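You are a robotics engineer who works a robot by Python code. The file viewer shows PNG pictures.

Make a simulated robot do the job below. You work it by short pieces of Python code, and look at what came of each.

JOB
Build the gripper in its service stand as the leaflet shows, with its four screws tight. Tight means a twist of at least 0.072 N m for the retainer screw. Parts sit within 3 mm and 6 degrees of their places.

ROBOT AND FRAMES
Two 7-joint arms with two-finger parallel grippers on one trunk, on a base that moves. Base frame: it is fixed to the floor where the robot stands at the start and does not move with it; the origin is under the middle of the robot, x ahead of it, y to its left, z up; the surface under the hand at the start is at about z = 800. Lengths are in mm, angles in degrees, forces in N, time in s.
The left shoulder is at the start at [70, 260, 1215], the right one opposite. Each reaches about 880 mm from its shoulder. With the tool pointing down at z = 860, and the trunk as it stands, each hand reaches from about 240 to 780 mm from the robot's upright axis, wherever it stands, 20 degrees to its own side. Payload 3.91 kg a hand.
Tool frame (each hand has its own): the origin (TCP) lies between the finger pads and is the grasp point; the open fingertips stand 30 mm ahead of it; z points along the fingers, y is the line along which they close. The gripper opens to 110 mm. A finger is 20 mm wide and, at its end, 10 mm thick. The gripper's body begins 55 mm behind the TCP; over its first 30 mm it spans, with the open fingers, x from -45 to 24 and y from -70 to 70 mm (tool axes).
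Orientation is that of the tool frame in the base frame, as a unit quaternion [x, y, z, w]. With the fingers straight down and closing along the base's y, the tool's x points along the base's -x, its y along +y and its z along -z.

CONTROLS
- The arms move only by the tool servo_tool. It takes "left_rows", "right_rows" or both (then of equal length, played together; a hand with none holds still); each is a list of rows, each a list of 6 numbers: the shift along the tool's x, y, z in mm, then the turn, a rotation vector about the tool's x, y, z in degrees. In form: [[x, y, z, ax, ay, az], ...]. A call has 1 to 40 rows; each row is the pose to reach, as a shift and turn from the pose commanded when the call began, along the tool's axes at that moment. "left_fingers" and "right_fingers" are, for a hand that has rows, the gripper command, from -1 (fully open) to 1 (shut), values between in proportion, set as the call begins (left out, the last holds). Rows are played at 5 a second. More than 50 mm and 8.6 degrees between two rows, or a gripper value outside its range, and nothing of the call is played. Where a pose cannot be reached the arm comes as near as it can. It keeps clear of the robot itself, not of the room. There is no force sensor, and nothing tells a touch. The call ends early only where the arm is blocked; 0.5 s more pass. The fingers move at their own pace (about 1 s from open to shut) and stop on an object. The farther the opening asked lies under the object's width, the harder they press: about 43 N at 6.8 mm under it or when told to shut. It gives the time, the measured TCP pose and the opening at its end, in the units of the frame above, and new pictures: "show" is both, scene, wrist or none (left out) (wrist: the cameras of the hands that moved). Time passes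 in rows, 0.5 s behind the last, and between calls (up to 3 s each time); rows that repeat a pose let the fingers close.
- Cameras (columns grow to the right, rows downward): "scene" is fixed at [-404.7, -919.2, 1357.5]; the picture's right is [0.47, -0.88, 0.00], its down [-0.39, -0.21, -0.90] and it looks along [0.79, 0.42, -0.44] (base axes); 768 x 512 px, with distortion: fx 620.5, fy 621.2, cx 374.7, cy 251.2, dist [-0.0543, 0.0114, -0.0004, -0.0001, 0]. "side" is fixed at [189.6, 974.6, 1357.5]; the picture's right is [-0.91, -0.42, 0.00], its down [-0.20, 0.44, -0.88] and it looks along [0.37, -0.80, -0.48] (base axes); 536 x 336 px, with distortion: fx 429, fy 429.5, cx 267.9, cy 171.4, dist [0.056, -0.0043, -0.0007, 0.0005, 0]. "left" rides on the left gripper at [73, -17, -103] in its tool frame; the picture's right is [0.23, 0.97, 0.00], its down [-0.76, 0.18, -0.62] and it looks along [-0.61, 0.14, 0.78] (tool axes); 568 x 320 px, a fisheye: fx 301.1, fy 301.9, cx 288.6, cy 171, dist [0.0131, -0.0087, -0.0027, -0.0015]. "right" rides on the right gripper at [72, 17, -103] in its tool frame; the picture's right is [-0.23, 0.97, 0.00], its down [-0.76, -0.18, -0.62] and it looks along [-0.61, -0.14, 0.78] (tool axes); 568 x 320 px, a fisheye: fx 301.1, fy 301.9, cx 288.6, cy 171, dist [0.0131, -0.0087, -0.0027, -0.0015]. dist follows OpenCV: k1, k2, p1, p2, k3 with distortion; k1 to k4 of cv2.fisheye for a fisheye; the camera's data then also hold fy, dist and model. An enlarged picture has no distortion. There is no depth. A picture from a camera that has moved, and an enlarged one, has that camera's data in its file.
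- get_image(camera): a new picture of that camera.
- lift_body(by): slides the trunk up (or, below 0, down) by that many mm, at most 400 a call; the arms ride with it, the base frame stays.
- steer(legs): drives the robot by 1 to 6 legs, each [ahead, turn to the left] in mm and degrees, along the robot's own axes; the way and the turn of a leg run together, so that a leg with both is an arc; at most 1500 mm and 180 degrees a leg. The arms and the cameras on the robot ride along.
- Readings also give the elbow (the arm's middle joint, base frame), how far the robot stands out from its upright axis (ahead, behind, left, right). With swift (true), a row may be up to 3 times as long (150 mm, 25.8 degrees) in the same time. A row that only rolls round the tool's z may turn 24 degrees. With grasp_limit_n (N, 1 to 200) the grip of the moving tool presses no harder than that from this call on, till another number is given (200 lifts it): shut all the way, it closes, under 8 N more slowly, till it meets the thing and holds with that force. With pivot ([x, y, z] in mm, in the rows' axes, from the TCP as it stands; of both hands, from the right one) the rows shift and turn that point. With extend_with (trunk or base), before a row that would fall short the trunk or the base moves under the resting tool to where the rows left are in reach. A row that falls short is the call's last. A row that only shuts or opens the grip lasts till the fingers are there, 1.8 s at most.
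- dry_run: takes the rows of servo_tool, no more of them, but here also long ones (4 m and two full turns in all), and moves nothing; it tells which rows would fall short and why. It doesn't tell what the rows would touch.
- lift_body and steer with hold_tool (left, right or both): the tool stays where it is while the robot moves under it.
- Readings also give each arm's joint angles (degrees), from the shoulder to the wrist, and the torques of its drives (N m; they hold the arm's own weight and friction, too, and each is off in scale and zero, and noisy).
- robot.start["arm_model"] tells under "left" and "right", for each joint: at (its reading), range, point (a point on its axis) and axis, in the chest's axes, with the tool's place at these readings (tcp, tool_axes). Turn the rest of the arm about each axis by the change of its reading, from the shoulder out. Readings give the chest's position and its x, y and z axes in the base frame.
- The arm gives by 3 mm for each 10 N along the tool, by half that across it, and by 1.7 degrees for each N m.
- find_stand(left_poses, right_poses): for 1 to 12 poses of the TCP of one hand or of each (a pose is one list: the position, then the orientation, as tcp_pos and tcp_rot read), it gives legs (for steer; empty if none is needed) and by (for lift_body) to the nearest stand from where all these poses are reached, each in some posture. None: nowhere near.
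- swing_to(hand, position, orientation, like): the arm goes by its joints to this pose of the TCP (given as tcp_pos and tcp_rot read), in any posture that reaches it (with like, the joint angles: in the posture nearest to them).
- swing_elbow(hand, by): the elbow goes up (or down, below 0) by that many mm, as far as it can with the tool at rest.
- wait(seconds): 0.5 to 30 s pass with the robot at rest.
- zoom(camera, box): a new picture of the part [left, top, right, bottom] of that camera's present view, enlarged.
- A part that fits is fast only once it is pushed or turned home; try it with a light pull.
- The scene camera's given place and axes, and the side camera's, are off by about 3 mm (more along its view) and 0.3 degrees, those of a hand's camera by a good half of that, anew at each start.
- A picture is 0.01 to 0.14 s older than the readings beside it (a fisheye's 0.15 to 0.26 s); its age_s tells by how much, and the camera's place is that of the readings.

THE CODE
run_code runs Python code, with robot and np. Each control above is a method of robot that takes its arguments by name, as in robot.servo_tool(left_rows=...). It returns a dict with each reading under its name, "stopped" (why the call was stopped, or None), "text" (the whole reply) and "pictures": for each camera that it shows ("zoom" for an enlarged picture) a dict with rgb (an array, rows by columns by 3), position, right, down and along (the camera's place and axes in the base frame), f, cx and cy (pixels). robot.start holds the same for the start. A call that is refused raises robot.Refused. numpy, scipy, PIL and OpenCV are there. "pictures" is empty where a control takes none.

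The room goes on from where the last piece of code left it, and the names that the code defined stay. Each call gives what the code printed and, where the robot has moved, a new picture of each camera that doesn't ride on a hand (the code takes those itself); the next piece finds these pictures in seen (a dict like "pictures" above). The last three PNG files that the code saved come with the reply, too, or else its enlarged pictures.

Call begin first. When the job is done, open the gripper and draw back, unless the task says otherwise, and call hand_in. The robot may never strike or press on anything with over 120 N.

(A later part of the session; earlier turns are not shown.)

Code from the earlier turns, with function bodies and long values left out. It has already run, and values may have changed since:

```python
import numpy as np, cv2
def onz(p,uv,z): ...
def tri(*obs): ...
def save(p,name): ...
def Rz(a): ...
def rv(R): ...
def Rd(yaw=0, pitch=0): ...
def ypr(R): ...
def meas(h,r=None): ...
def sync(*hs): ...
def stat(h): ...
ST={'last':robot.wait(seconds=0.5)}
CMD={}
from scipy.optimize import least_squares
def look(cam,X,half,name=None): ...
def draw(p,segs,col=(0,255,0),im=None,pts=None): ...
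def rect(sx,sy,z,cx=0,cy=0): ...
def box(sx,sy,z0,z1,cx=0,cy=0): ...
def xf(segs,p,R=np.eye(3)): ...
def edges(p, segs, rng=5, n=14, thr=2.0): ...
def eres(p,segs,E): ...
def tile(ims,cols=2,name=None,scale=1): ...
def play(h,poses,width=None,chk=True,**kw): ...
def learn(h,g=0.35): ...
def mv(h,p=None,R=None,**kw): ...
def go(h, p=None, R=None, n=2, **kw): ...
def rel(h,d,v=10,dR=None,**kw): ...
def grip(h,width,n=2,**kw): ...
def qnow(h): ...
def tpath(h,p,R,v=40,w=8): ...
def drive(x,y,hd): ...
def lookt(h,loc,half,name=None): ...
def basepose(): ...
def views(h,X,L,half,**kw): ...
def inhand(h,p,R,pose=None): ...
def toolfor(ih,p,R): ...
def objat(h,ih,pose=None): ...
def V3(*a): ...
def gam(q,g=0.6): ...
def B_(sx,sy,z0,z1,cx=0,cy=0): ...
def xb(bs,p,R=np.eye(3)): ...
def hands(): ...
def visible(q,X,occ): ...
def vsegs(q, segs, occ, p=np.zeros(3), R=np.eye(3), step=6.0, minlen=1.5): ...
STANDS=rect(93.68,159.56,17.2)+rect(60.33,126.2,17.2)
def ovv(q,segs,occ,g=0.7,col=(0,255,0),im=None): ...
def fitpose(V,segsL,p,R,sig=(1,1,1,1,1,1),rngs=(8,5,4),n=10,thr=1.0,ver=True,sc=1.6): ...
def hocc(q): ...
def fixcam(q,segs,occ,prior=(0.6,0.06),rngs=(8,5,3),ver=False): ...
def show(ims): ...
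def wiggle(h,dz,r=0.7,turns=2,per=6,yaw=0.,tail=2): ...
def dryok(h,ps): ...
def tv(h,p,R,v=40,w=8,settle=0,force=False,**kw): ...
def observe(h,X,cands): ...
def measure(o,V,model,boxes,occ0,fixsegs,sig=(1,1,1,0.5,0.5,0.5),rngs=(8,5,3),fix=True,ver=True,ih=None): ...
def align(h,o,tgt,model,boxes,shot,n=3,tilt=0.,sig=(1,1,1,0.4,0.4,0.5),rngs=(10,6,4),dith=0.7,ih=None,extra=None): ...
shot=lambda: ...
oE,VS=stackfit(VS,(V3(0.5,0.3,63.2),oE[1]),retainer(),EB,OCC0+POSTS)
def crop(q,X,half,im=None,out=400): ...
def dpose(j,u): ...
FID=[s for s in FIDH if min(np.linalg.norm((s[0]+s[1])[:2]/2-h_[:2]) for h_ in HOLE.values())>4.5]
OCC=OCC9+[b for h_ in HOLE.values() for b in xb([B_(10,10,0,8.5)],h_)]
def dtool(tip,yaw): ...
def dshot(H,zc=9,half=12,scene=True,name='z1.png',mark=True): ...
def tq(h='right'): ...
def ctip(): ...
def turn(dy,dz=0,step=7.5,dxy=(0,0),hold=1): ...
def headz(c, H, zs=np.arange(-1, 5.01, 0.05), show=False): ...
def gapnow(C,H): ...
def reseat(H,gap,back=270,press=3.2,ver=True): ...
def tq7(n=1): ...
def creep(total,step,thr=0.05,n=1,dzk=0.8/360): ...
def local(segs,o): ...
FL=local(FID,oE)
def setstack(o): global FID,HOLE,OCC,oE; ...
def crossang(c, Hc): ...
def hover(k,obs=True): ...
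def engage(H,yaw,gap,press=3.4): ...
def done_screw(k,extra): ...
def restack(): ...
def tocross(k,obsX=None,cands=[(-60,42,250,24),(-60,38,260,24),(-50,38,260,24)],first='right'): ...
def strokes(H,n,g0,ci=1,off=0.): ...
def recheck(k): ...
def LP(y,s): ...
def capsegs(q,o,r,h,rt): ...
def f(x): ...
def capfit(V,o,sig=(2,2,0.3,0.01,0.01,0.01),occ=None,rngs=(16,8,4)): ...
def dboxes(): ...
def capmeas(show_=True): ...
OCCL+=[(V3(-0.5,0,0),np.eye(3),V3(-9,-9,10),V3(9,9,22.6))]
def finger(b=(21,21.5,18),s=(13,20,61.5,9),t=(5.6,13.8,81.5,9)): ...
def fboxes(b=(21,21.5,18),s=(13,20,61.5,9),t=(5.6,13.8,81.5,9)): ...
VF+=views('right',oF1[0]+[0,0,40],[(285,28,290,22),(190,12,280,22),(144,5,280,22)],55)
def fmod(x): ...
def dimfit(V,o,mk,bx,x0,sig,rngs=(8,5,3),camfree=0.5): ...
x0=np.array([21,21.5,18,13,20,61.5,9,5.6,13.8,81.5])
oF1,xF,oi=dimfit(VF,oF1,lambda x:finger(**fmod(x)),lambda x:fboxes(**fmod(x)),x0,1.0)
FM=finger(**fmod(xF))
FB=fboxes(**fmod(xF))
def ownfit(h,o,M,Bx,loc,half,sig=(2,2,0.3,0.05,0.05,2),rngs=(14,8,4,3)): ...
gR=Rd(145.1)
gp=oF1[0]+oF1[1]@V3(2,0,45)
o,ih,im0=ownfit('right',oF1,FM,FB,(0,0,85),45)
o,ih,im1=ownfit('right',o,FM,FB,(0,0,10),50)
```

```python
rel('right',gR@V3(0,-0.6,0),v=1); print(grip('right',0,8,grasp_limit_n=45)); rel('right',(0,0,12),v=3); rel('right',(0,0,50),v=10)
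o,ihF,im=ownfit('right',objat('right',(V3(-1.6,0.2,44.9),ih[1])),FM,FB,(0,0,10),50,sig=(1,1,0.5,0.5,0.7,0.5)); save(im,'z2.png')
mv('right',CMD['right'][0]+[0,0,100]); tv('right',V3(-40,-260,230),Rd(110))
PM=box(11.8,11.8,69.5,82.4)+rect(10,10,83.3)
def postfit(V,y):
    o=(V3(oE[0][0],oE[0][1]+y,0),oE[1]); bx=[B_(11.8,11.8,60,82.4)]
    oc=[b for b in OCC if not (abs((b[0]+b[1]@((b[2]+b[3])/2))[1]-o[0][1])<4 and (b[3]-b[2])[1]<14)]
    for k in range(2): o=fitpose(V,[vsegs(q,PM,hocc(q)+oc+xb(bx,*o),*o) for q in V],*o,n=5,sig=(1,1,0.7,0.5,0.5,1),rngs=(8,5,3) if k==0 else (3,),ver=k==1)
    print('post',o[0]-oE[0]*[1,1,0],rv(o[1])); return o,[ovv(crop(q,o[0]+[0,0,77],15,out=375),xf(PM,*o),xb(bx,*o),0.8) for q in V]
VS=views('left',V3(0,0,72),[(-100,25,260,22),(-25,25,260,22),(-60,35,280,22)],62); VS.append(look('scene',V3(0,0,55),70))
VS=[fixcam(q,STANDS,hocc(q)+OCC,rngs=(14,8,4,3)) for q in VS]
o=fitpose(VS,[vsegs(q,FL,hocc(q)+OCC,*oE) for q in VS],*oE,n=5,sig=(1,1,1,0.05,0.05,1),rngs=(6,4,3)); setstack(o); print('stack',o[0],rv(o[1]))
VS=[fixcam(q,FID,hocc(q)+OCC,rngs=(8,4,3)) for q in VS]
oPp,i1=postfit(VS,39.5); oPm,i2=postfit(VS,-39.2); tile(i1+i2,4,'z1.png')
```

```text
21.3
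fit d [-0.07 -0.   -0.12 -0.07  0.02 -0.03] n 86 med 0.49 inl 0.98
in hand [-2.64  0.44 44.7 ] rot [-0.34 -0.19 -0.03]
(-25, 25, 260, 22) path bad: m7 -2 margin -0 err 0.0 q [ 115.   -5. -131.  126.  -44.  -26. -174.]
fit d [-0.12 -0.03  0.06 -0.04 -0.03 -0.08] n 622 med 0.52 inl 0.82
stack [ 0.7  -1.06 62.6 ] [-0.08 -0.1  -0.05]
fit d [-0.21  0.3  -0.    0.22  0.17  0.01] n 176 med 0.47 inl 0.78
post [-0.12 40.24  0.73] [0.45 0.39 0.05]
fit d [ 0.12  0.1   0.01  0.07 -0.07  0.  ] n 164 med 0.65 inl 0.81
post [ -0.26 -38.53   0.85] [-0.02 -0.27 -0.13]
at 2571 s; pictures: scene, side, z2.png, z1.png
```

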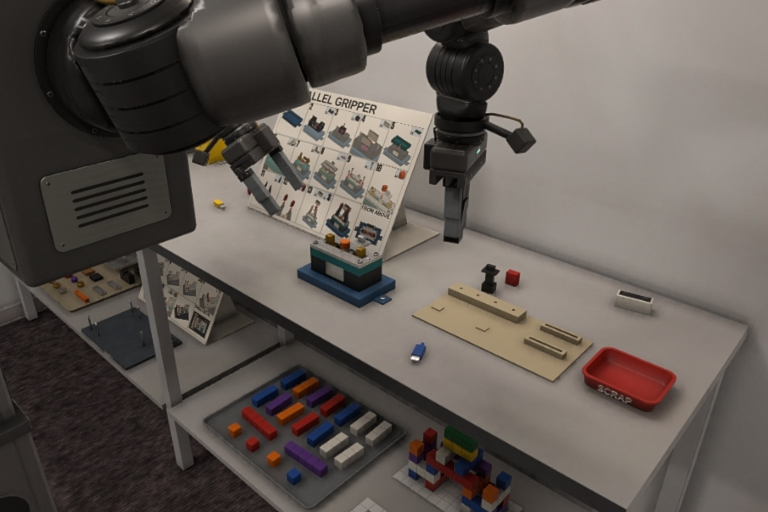

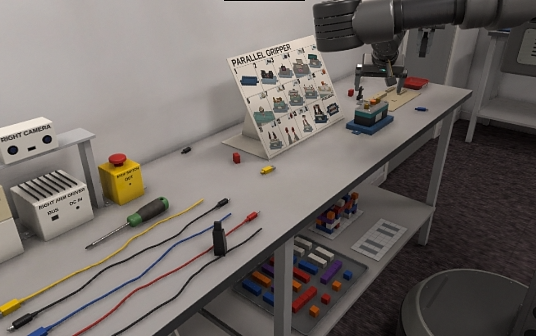

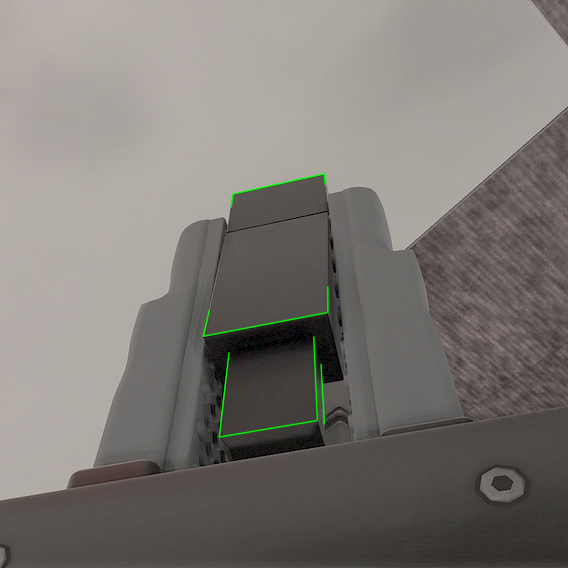

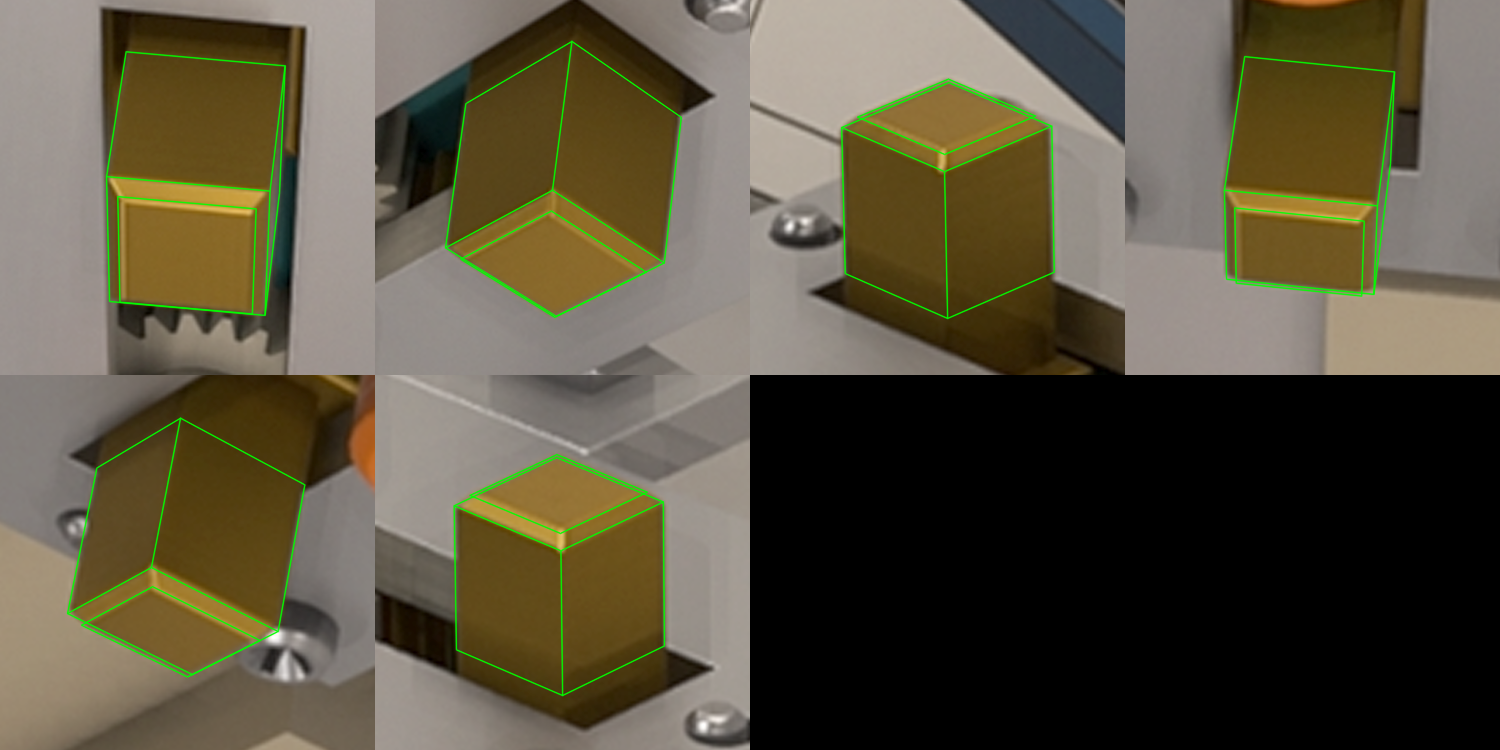

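```python
PTp=oPp[0]+oPp[1]@V3(0,0,83.3); PTm=oPm[0]+oPm[1]@V3(0,0,83.3); print(PTp,PTm)
observe('left',PTp+[0,0,10],[(-60,35,320,20),(-55,35,330,20)])
tgt=(PTp+[0,0,3.5],Rz(-90+rv(oE[1])[2])); tp,tR=toolfor(ihF,*tgt); print(tp,ypr(tR))
tv('right',tp+[0,0,60],tR); go('right',tp+[0,0,6],tR,n=2,v=10); mv('right',tp,tR,v=2,free=False)
def shotR(X,loc=(0,0,35),half=55,h='right',obs='left'): return lambda: [lookt(h,loc,half),look(obs,X,half),look('scene',X,max(55,half*1.1))]
shot=shotR(PTp+[0,0,12])
o=align('right',tgt,tgt,FM,FB,shot,n=3,tilt=1.0,ih=ihF,extra=xf(PM,*oPp))
```

```text
[ 1.15 38.52 84.03] [  0.04 -39.55  84.15]
observer (-60, 35, 320, 20) [-70.89 163.29 234.49]
[  1.32  36.04 132.24] [89.93 -0.19 -0.34]
pose [ 0.08 38.16 87.16] [  0.45   0.2  -90.32] fit moved [-0.02 -0.32  1.35]
fixcam right [ 0.14  0.23 -2.5  -0.01 -0.   -0.03] 0.29 28
pose [ 0.57 37.87 88.05] [ -0.34  -0.29 -90.64] fit moved [0.14 0.07 0.67]
pose [ 0.6  38.3  89.62] [ -0.1   -0.32 -89.53] fit moved [-0.01 -0.3   1.58]
ALIGN scatter [0.29 0.35 0.34] tilt left [ 0.  0. -0.]
at 2582 s; pictures: scene, side, z1.png, z2.png
```

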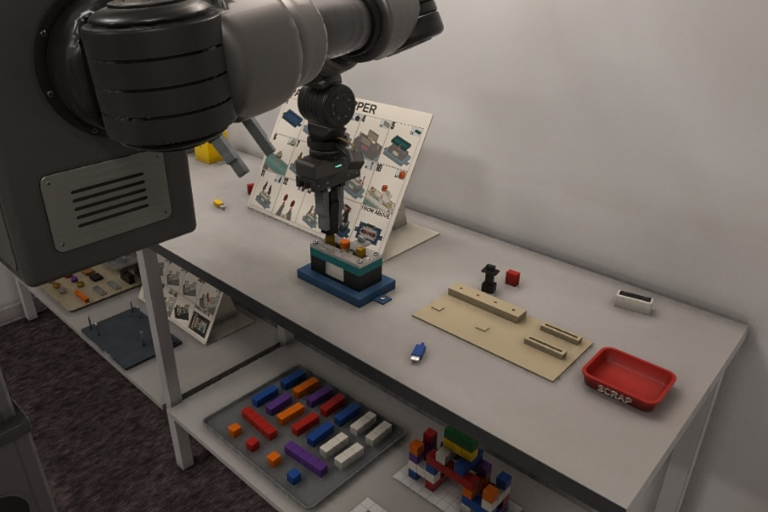

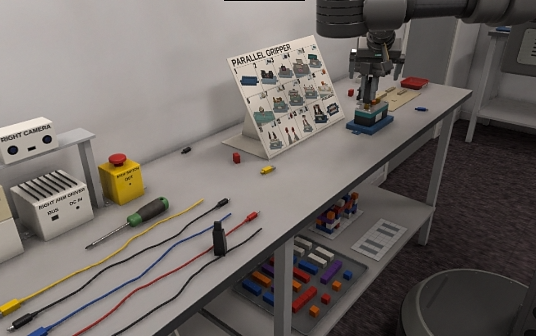

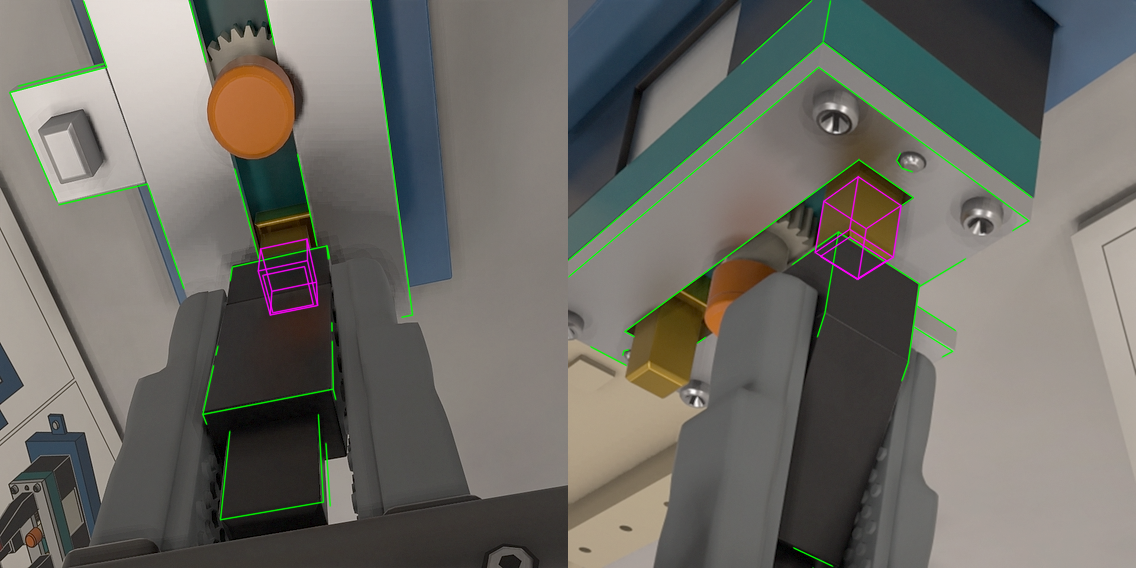

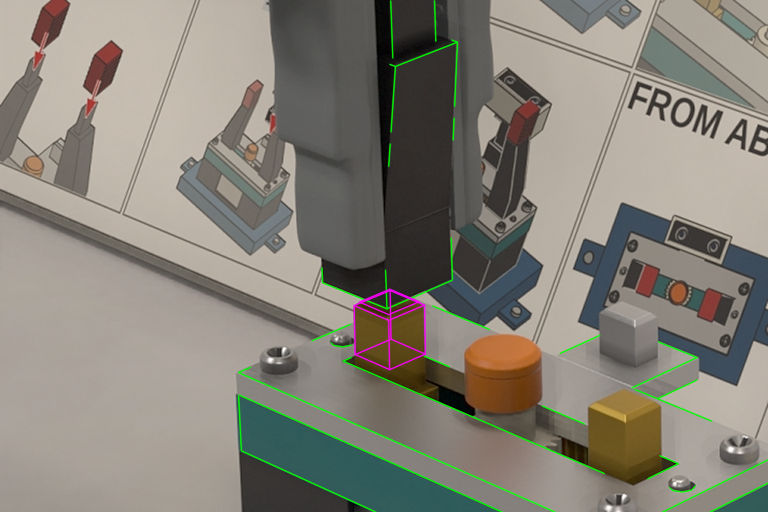

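```python
def pm(h,M,Bx,shot,ih,ref,sig=(1,1,1,0.4,0.4,0.5),extra=None):
    o,V,ims=measure(objat(h,ih),shot(),M,Bx,OCC,FID,sig=sig,rngs=(10,6,4),ih=ih,ver=False)
    oc=objat(h,ST['ihc'],CMD[h]); print('part-ref',o[0]-ref[0],'rot',rv(o[1]@ref[1].T),'| give',o[0]-oc[0],'tq1 %.1f'%tq(h)[0])
    if extra: ims=[draw(v,extra,(255,0,255),im) for v,im in zip(V,ims)]
    show(ims); return o,(o[0]-oc[0])
ref=(PTp,tgt[1])
o,gv=pm('right',FM,FB,shot,ihF,ref)
dv=wiggle('right',7,r=0.35,turns=3); o,gv=pm('right',FM,FB,shot,ihF,ref)
```

```text
part-ref [-0.31  0.41  3.93] rot [-0.04  0.32  0.4 ] | give [-0.31  0.41  0.43] tq1 22.8
wiggle dev [-1.74 -1.    0.64] [0.02 0.53 0.27]
part-ref [ 0.37 -0.63 -2.76] rot [-0.26  0.53  0.44] | give [ 0.37 -0.63  0.74] tq1 23.0
at 2588 s; pictures: scene, side, z1.png, z2.png
```

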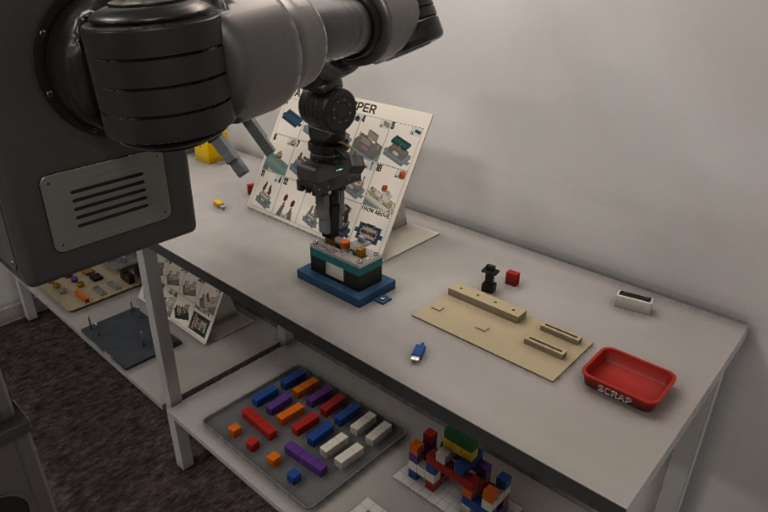

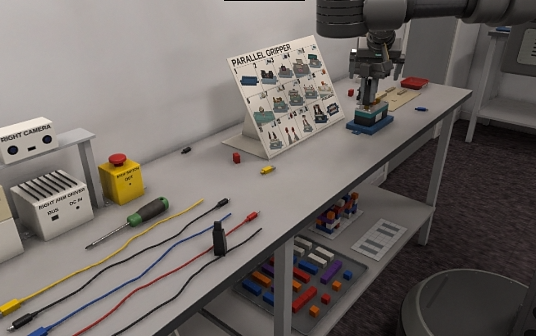

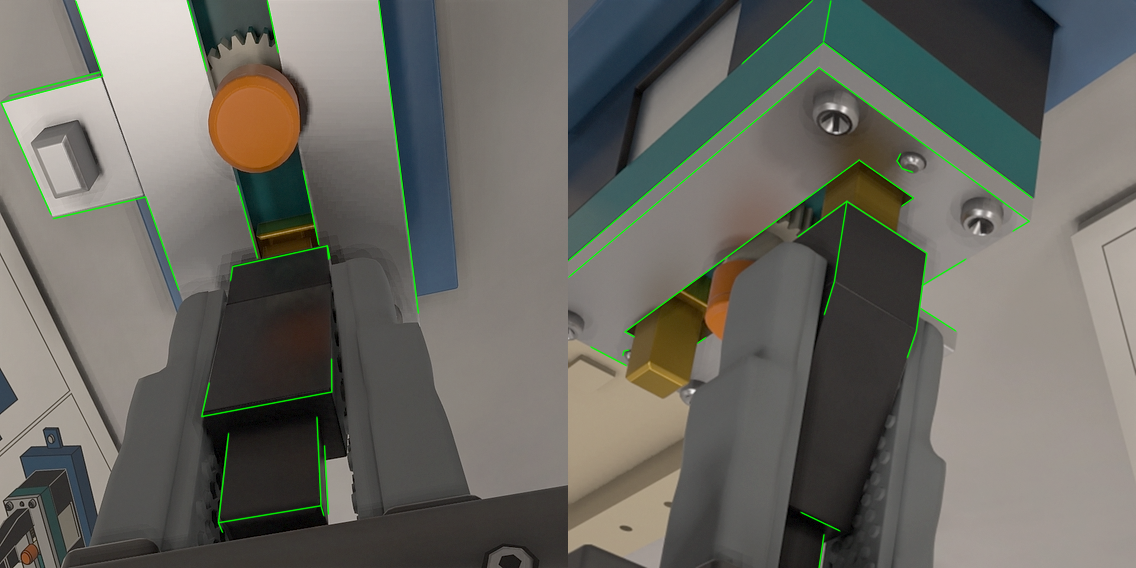

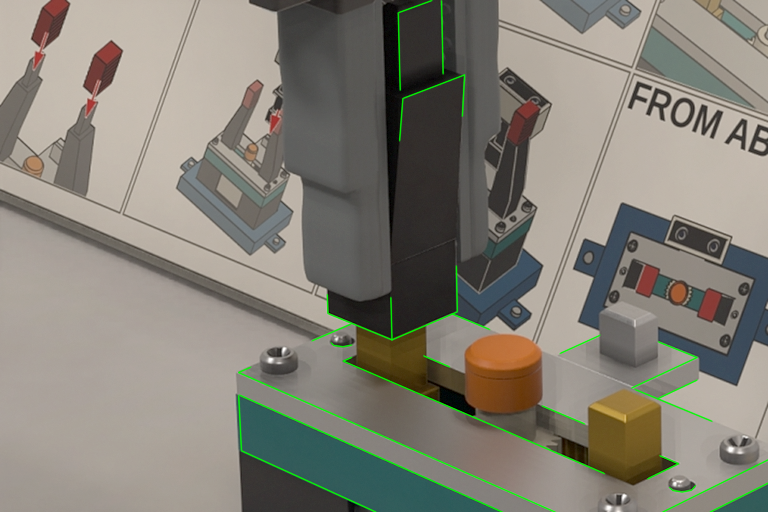

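```python
def pushhome(h,M,Bx,shot,ih,ref,steps,maxgive=6.0):
    for s in steps:
        rel(h,(0,0,-s),v=1.5); o,gv=pm(h,M,Bx,shot,ih,ref)
        if gv[2]>maxgive: break
    return o,gv
o,gv=pushhome('right',FM,FB,shot,ihF,ref,[3,3,2,2,2,2,2,1.5,1.5])
```

```text
part-ref [ 0.24 -0.67 -5.99] rot [-0.6   0.73  0.43] | give [ 0.24 -0.67  0.51] tq1 23.2
part-ref [ 0.1  -0.39 -8.51] rot [-0.47  0.62  0.41] | give [ 0.1  -0.39  0.99] tq1 23.1
part-ref [ -0.09  -0.53 -11.32] rot [-0.5   0.67  0.3 ] | give [-0.09 -0.53  0.18] tq1 22.9
part-ref [ -0.05  -0.16 -12.8 ] rot [-0.58  0.71  0.4 ] | give [-0.05 -0.16  0.7 ] tq1 22.9
part-ref [ -0.05  -0.95 -14.97] rot [-0.54  0.69  0.4 ] | give [-0.05 -0.95  0.53] tq1 22.8
part-ref [ -0.31  -0.54 -14.57] rot [-0.44  0.57  0.26] | give [-0.31 -0.54  2.93] tq1 20.6
part-ref [ -0.22  -0.37 -14.58] rot [-0.5   0.58  0.33] | give [-0.22 -0.37  4.92] tq1 18.1
part-ref [ -0.25  -0.28 -14.61] rot [-0.32  0.47  0.22] | give [-0.25 -0.28  6.39] tq1 16.7
at 2598 s; pictures: scene, side, z1.png, z2.png
```

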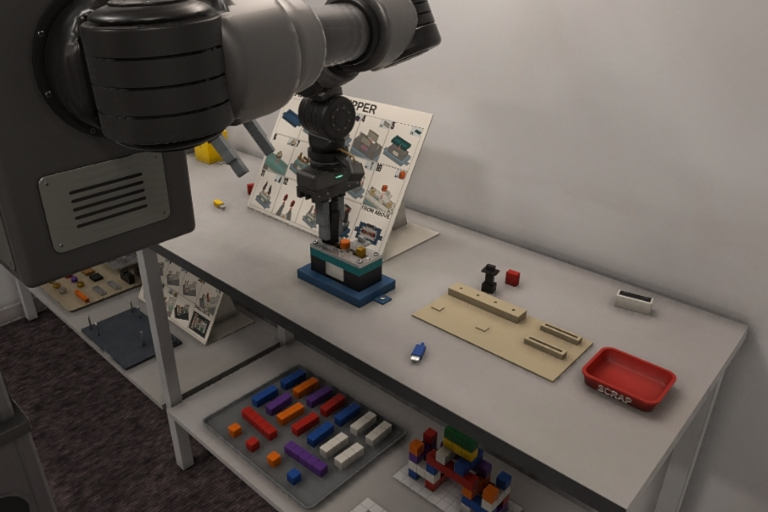

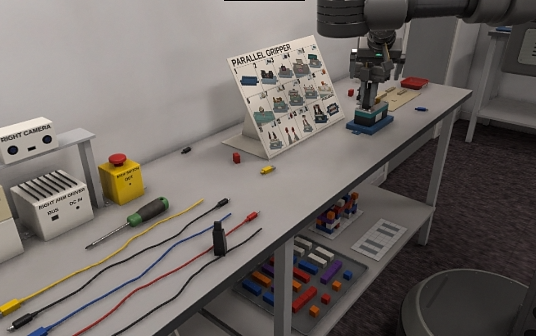

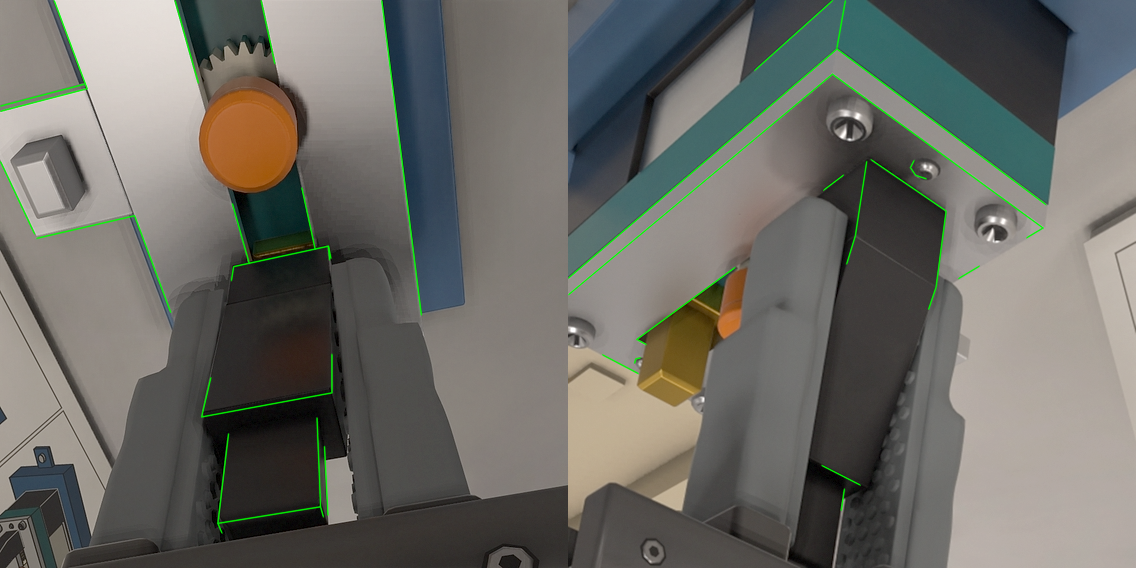

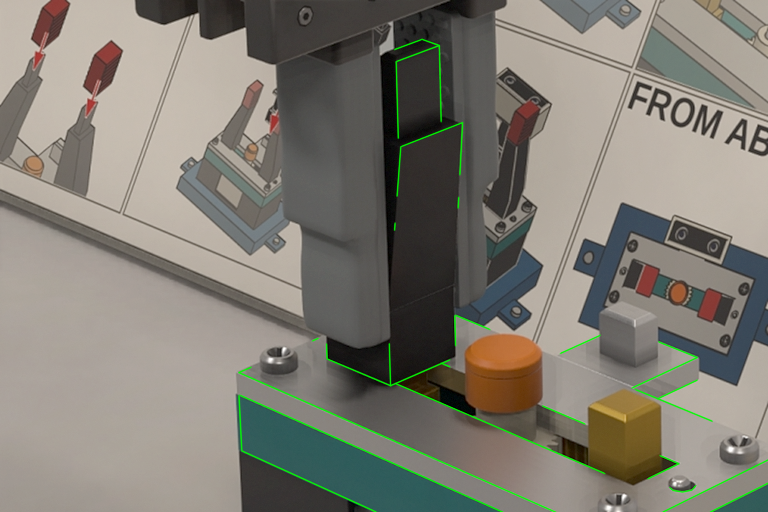

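```python
def pulltest(h,M,Bx,shot,ih,ref,gv,pull=2.2,free=0.5,press=5.0):
    rel(h,(0,0,gv[2]-free),v=1.5); o0,g=pm(h,M,Bx,shot,ih,ref)
    rel(h,(0,0,pull),v=1); o1,g=pm(h,M,Bx,shot,ih,ref); print('PULL: part rose %.2f of %.1f'%(o1[0][2]-o0[0][2],pull))
    rel(h,(0,0,-pull-press),v=1.5); o2,g=pm(h,M,Bx,shot,ih,ref); rel(h,(0,0,press-0.5),v=1.5); return o1[0][2]-o0[0][2],o2
rise,o=pulltest('right',FM,FB,shot,ihF,ref,gv)
```

```text
part-ref [ -0.26  -0.25 -14.46] rot [-0.63  0.62  0.28] | give [-0.26 -0.25  0.65] tq1 22.6
part-ref [ -0.28   0.04 -14.31] rot [-0.19  0.4   0.49] | give [-0.28  0.04 -1.4 ] tq1 24.8
PULL: part rose 0.15 of 2.2
part-ref [ -0.23  -0.27 -14.73] rot [-0.15  0.44  0.11] | give [-0.23 -0.27  5.37] tq1 18.0
at 2604 s; pictures: scene, side, z1.png, z2.png
```

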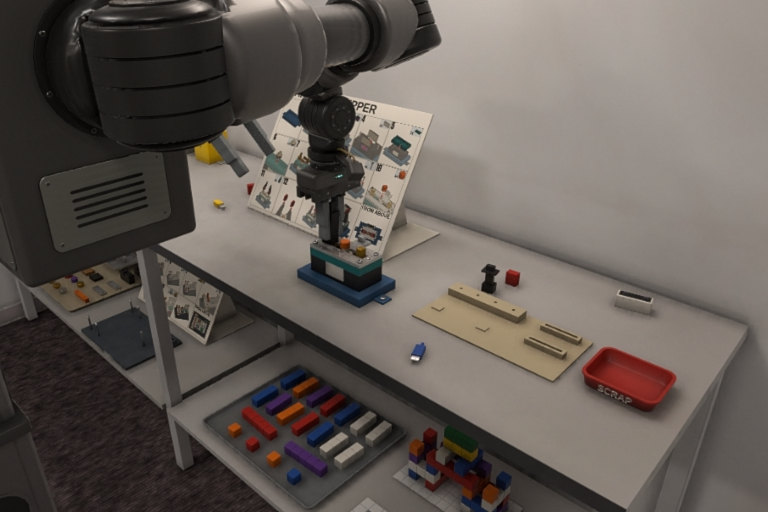

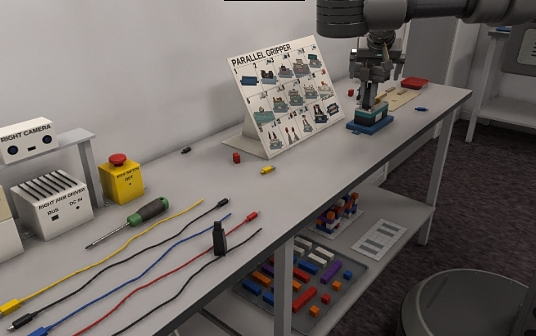

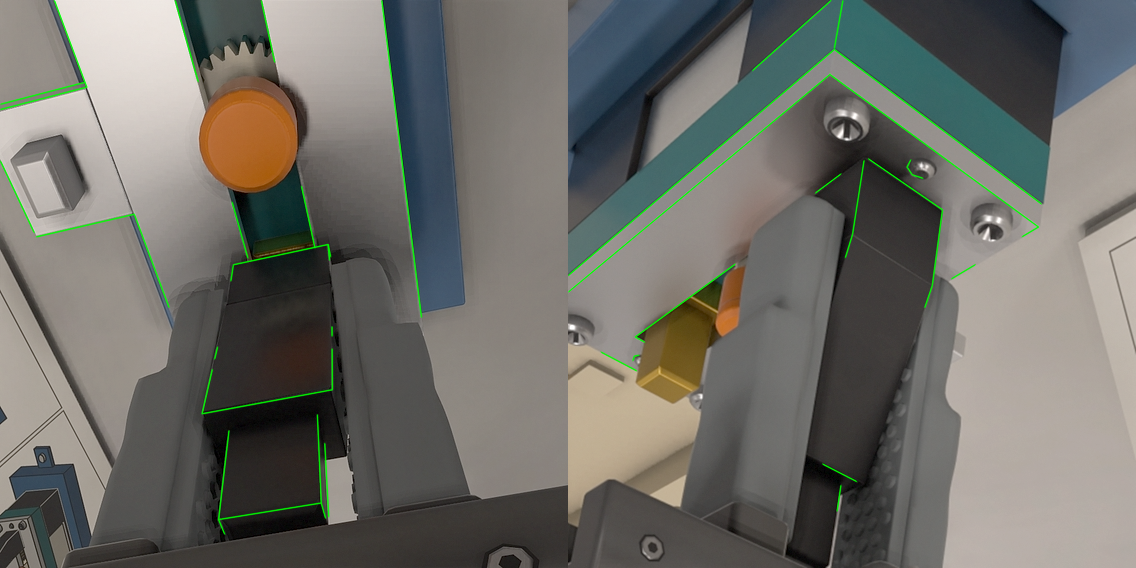

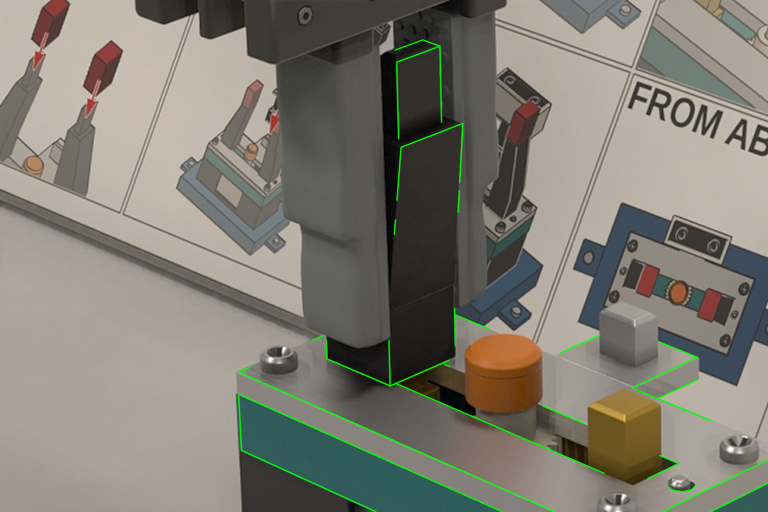

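```python
grip('right',34,5); rel('right',(0,0,20),v=5); rel('right',(0,0,85),v=15)
oFp=o; V=[look('left',PTp+[0,0,25],60),look('scene',PTp+[0,0,25],60)]
V=[fixcam(q,FID,hands()+OCC+xb(FB,*oFp),rngs=(14,8,4,3)) for q in V]; oFp=fitpose(V,[vsegs(q,FM,hands()+xb(FB,*oFp),*oFp) for q in V],*oFp,n=5,sig=(1,1,1,1,1,1),rngs=(10,6,4)); print(oFp[0]-oE[0],rv(oFp[1]@Rz(90)))
tile([ovv(q,xf(FM,*oFp),xb(FB,*oFp),0.7) for q in V],2,'z2.png')
OCCL+=[(oE[1].T@(b[0]-oE[0]),oE[1].T@b[1],b[2],b[3]) for b in xb(FB,*oFp)]; setstack(oE)
def parkboth(z=280):
    b=basepose()
    for h,s in(('right',-1),('left',1)):
        p=np.r_[b[:2],0]+Rz(b[2])@[430,s*290,z]; R=Rd(b[2]-s*90)
        if CMD[h][0][2]<215: mv(h,np.r_[CMD[h][0][:2],220])
        tv(h,p,R)
parkboth(); drive(-507,560,0)
oF2=(V3(-93,799,0),np.eye(3))
VF=views('left',oF2[0]+[0,0,40],[(-70,25,290,22),(-130,25,290,22),(-200,20,290,22)],55); tile([gam(q,0.5) for q in VF],3,'z1.png')
```

```text
fit d [ 0.16  0.2  -0.02  0.12 -0.1   0.2 ] n 209 med 0.50 inl 0.81
[ 0.38 39.5   6.68] [-0.03  0.34  0.26]
Traceback (most recent call last):
  File "code213", line 12, in <module>
    parkboth(); drive(-507,560,0)
    ~~~~~~~~^^
  File "code213", line 11, in parkboth
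    tv(h,p,R)
    ~~^^^^^^^
RuntimeError: path bad: m7 64 margin -2 err 0.0 q [108.  46. -98. 127. -86.  13.  81.]
at 2612 s; pictures: scene, side, z2.png
```

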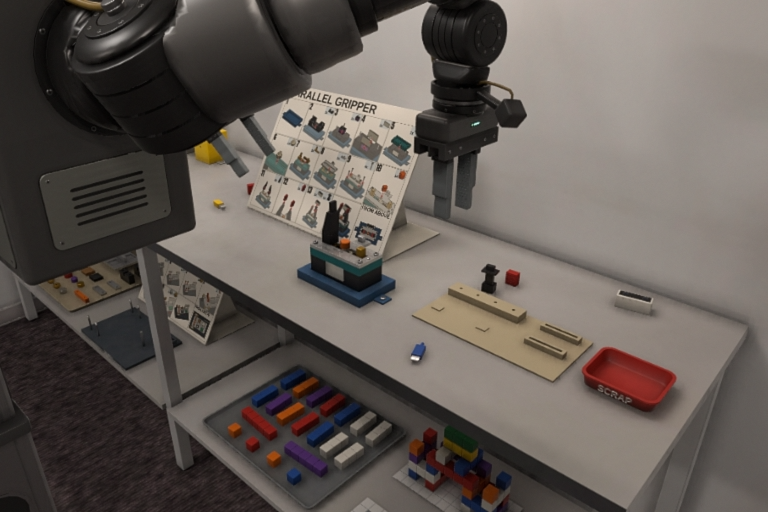

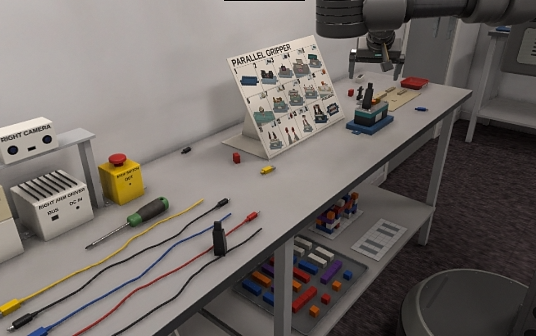

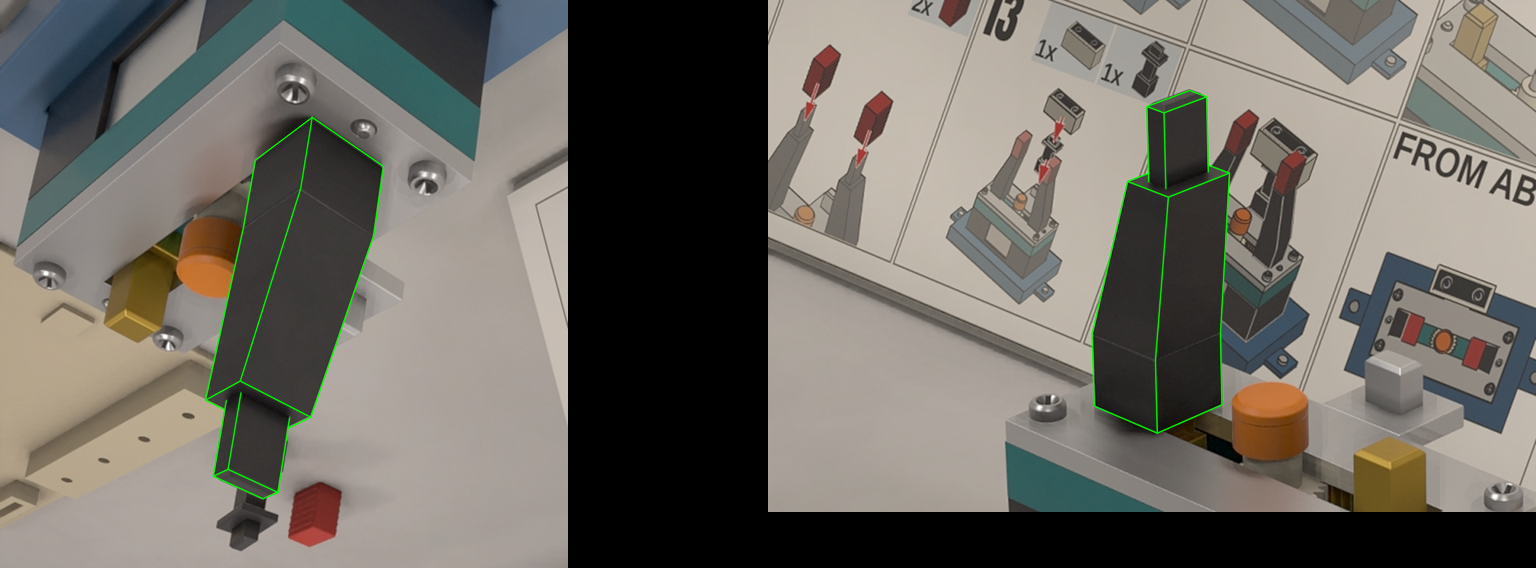

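```python
def tv(h,p,R,v=40,w=8,settle=0,force=False,**kw):
    m7,mm,em,q,ps=tpath(h,p,R,v,w)
    if (m7<1 or em>3 or mm<-7) and not force: raise RuntimeError('path bad: m7 %.0f margin %.0f err %.1f q %s'%(m7,mm,em,q.round()))
    ok,t=dryok(h,ps)
    if not ok: raise RuntimeError('path bad: '+t[:200])
    play(h,ps+[ps[-1]],chk=False,**kw); pm_,Rm_=meas(h)
    ep=np.linalg.norm(pm_-CMD[h][0]); ea=np.linalg.norm(rv(Rm_.T@CMD[h][1]))
    if ep>7 or ea>1.2:
        print('DEVIATION',pm_-CMD[h][0],rv(Rm_@CMD[h][1].T),qnow(h)); sync(h); raise RuntimeError('deviation')
    learn(h,0.7 if ep>2.5 else 0.35)
    if settle: go(h,p,R,n=settle)
parkboth(); drive(-507,560,0)
oF2=(V3(-93,799,0),np.eye(3))
VF=views('left',oF2[0]+[0,0,40],[(-70,25,290,22),(-130,25,290,22),(-200,20,290,22)],55); tile([gam(q,0.5) for q in VF],3,'z1.png')
```

```text
base [-510.45    2.34   89.22]
base [-502.42  567.17   88.92]
base [-502.98  567.33    0.12]
at 2637 s; pictures: scene, side, z1.png
```

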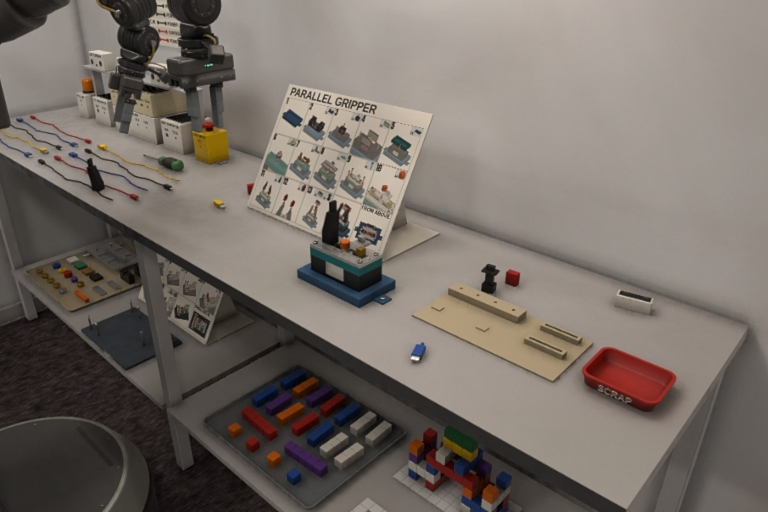

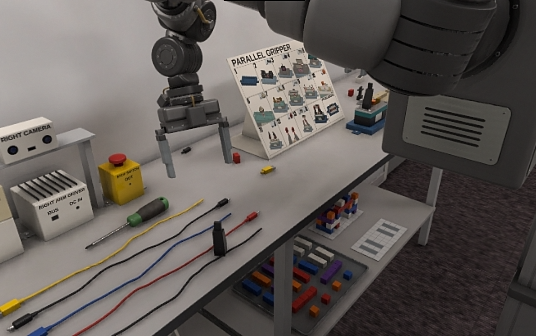

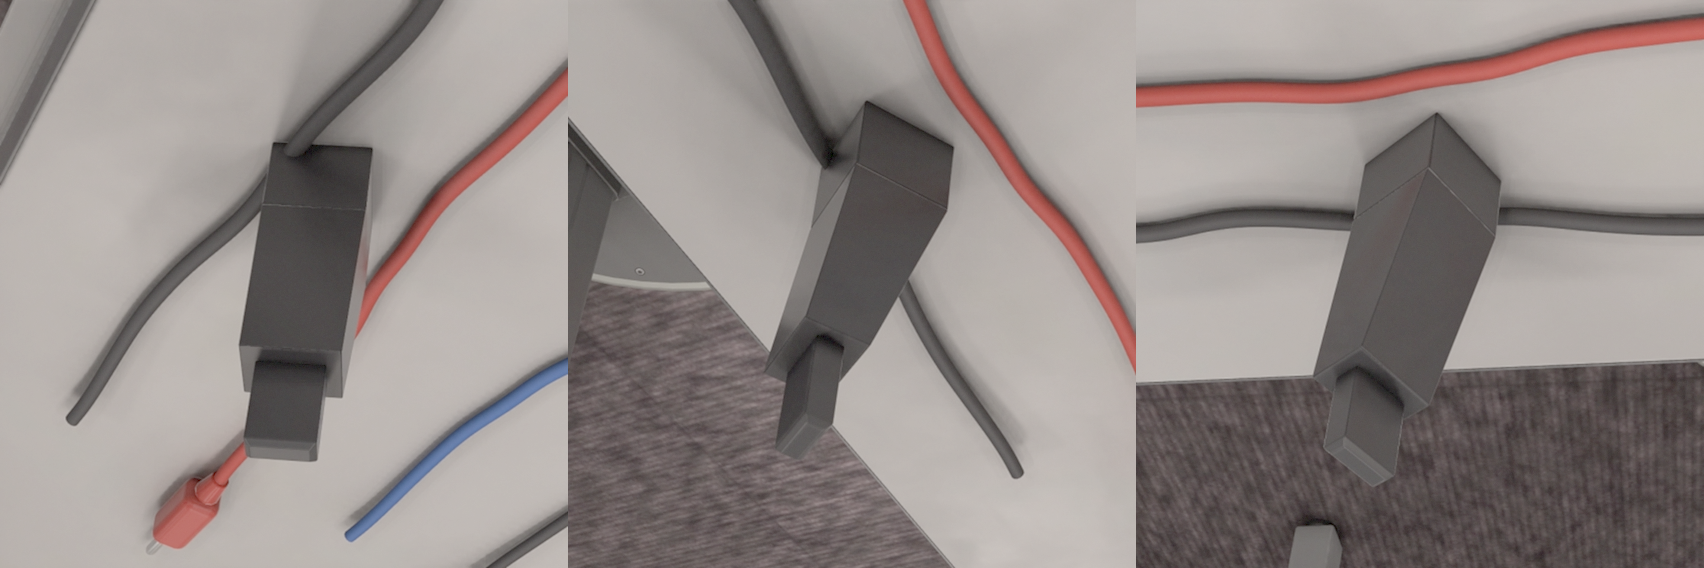

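```python
a=onz(VF[0],(273,143),0); b_=onz(VF[0],(372,148),0); print(a,b_,np.linalg.norm(a-b_))
tt=tri((VF[0],(281,455)),(VF[1],(805-568,440)),(VF[2],(1360-1136,462))); print(tt)
d=(b_-a)/np.linalg.norm(b_-a); n=V3(-d[1],d[0],0); n*=np.sign(n@(a-VF[0]['position'])); c=(a+b_)/2+n*10.85; ln=tt[0]-c; print(c,ln)
lean=n*np.sign(n@ln); oF2=(c,Rz(np.degrees(np.arctan2(lean[1],lean[0]))))
oF2,_,oi=dimfit(VF,oF2,lambda x:finger(**fmod(x)),lambda x:fboxes(**fmod(x)),xF,0.1,rngs=(12,6,3))
tile([ovv(q,xf(FM,*o),xb(FB,*o),0.5) for q,o in zip(VF,oi)],3,'z1.png')
```

```text
[-102.71  801.65    0.  ] [-84.62 813.45   0.  ] 21.597104548872117
(array([-93.31, 807.67,  82.39]), [0.56, 0.67, 0.44])
[-87.74 798.46   0.  ] [-5.57  9.21 82.39]
pose [-89.32 800.     0.19] [  0.     0.   122.87] dims [21.72 21.58 18.98 13.74 19.89 61.94  9.01  5.76 13.9  80.79]
at 2637 s; pictures: z1.png
```

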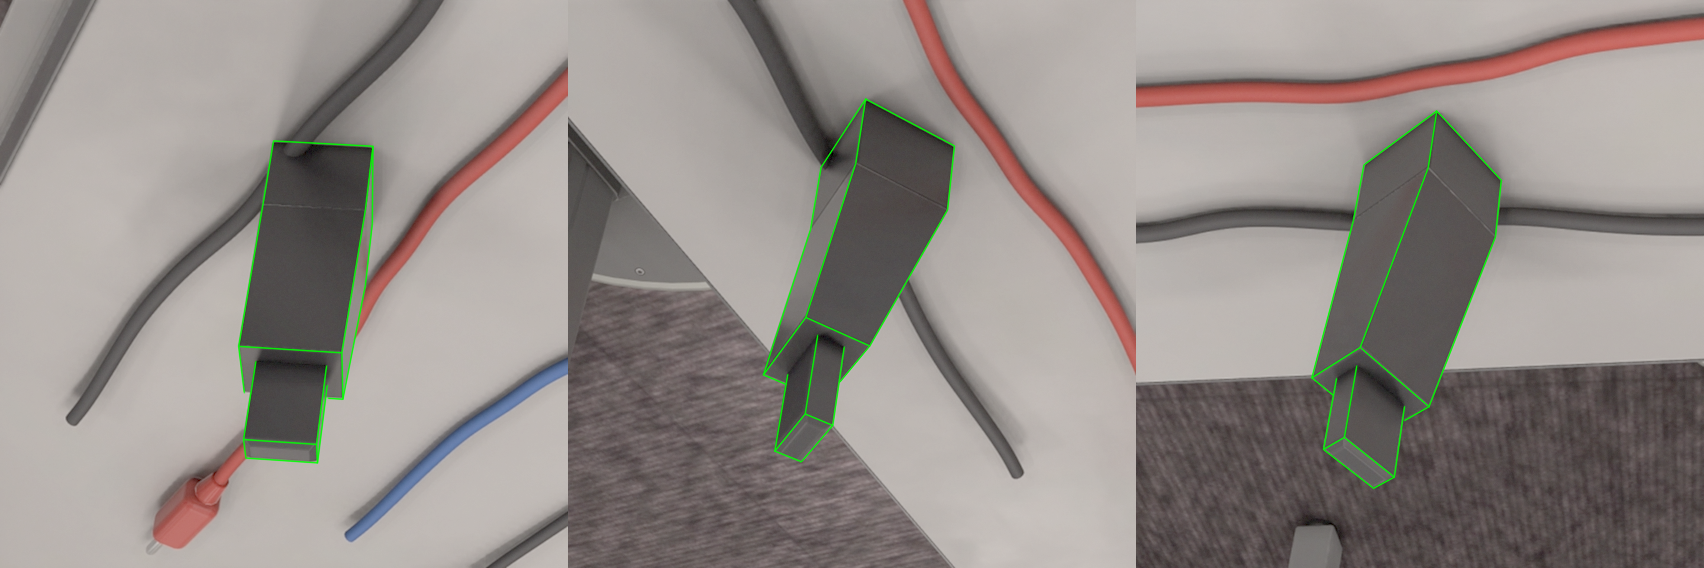

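```python
gR=Rd(122.87-180); gp=oF2[0]+oF2[1]@V3(2,0,45)
tv('left',np.r_[CMD['left'][0][:2],200],CMD['left'][1]); tv('left',gp+[0,0,120],gR,width=44); go('left',gp+[0,0,76],gR,n=2,v=10)
o,ih,im0=ownfit('left',oF2,FM,FB,(0,0,85),45)
mv('left',gp+[0,0,8],gR,v=8,free=False); mv('left',gp,gR,v=3,free=False)
o,ih,im1=ownfit('left',o,FM,FB,(0,0,10),50); stat('left')
if abs(ih[0][1])<2.5 and abs(ih[0][0]+2)<3:
    rel('left',gR@V3(0,ih[0][1],0),v=1); print(grip('left',0,8,grasp_limit_n=45)); rel('left',(0,0,12),v=3); rel('left',(0,0,50),v=10)
    o,ihF2,im=ownfit('left',objat('left',(V3(ih[0][0],0,ih[0][2]),ih[1])),FM,FB,(0,0,10),50,sig=(1,1,0.5,0.5,0.7,0.5)); tile([im0,im1,im],3,'z1.png')
```

```text
fit d [ 0.07 -0.09 -0.13 -0.05 -0.02  0.01] n 167 med 0.33 inl 0.83
in hand [ -1.7    1.27 120.45] rot [-0.21  0.28  0.13]
fit d [ 0.04 -0.04 -0.07 -0.   -0.   -0.02] n 163 med 0.26 inl 0.88
in hand [-1.05  0.91 45.13] rot [-0.24  0.26  0.32]
left p [-88.77 801.43  44.7 ] ypr [-57.2    0.29  -0.21] w 43.7 q [82.6, 33.2, -116.3, 114.5, -63.8, -17.7, 111.3] dcmd [ 1.64 -0.25 -0.49]
21.2
fit d [ 0.03 -0.03  0.02 -0.02 -0.    0.12] n 120 med 0.58 inl 0.77
in hand [-0.92  0.18 44.44] rot [-0.22 -0.06  0.07]
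at 2655 s; pictures: scene, side, z1.png
```

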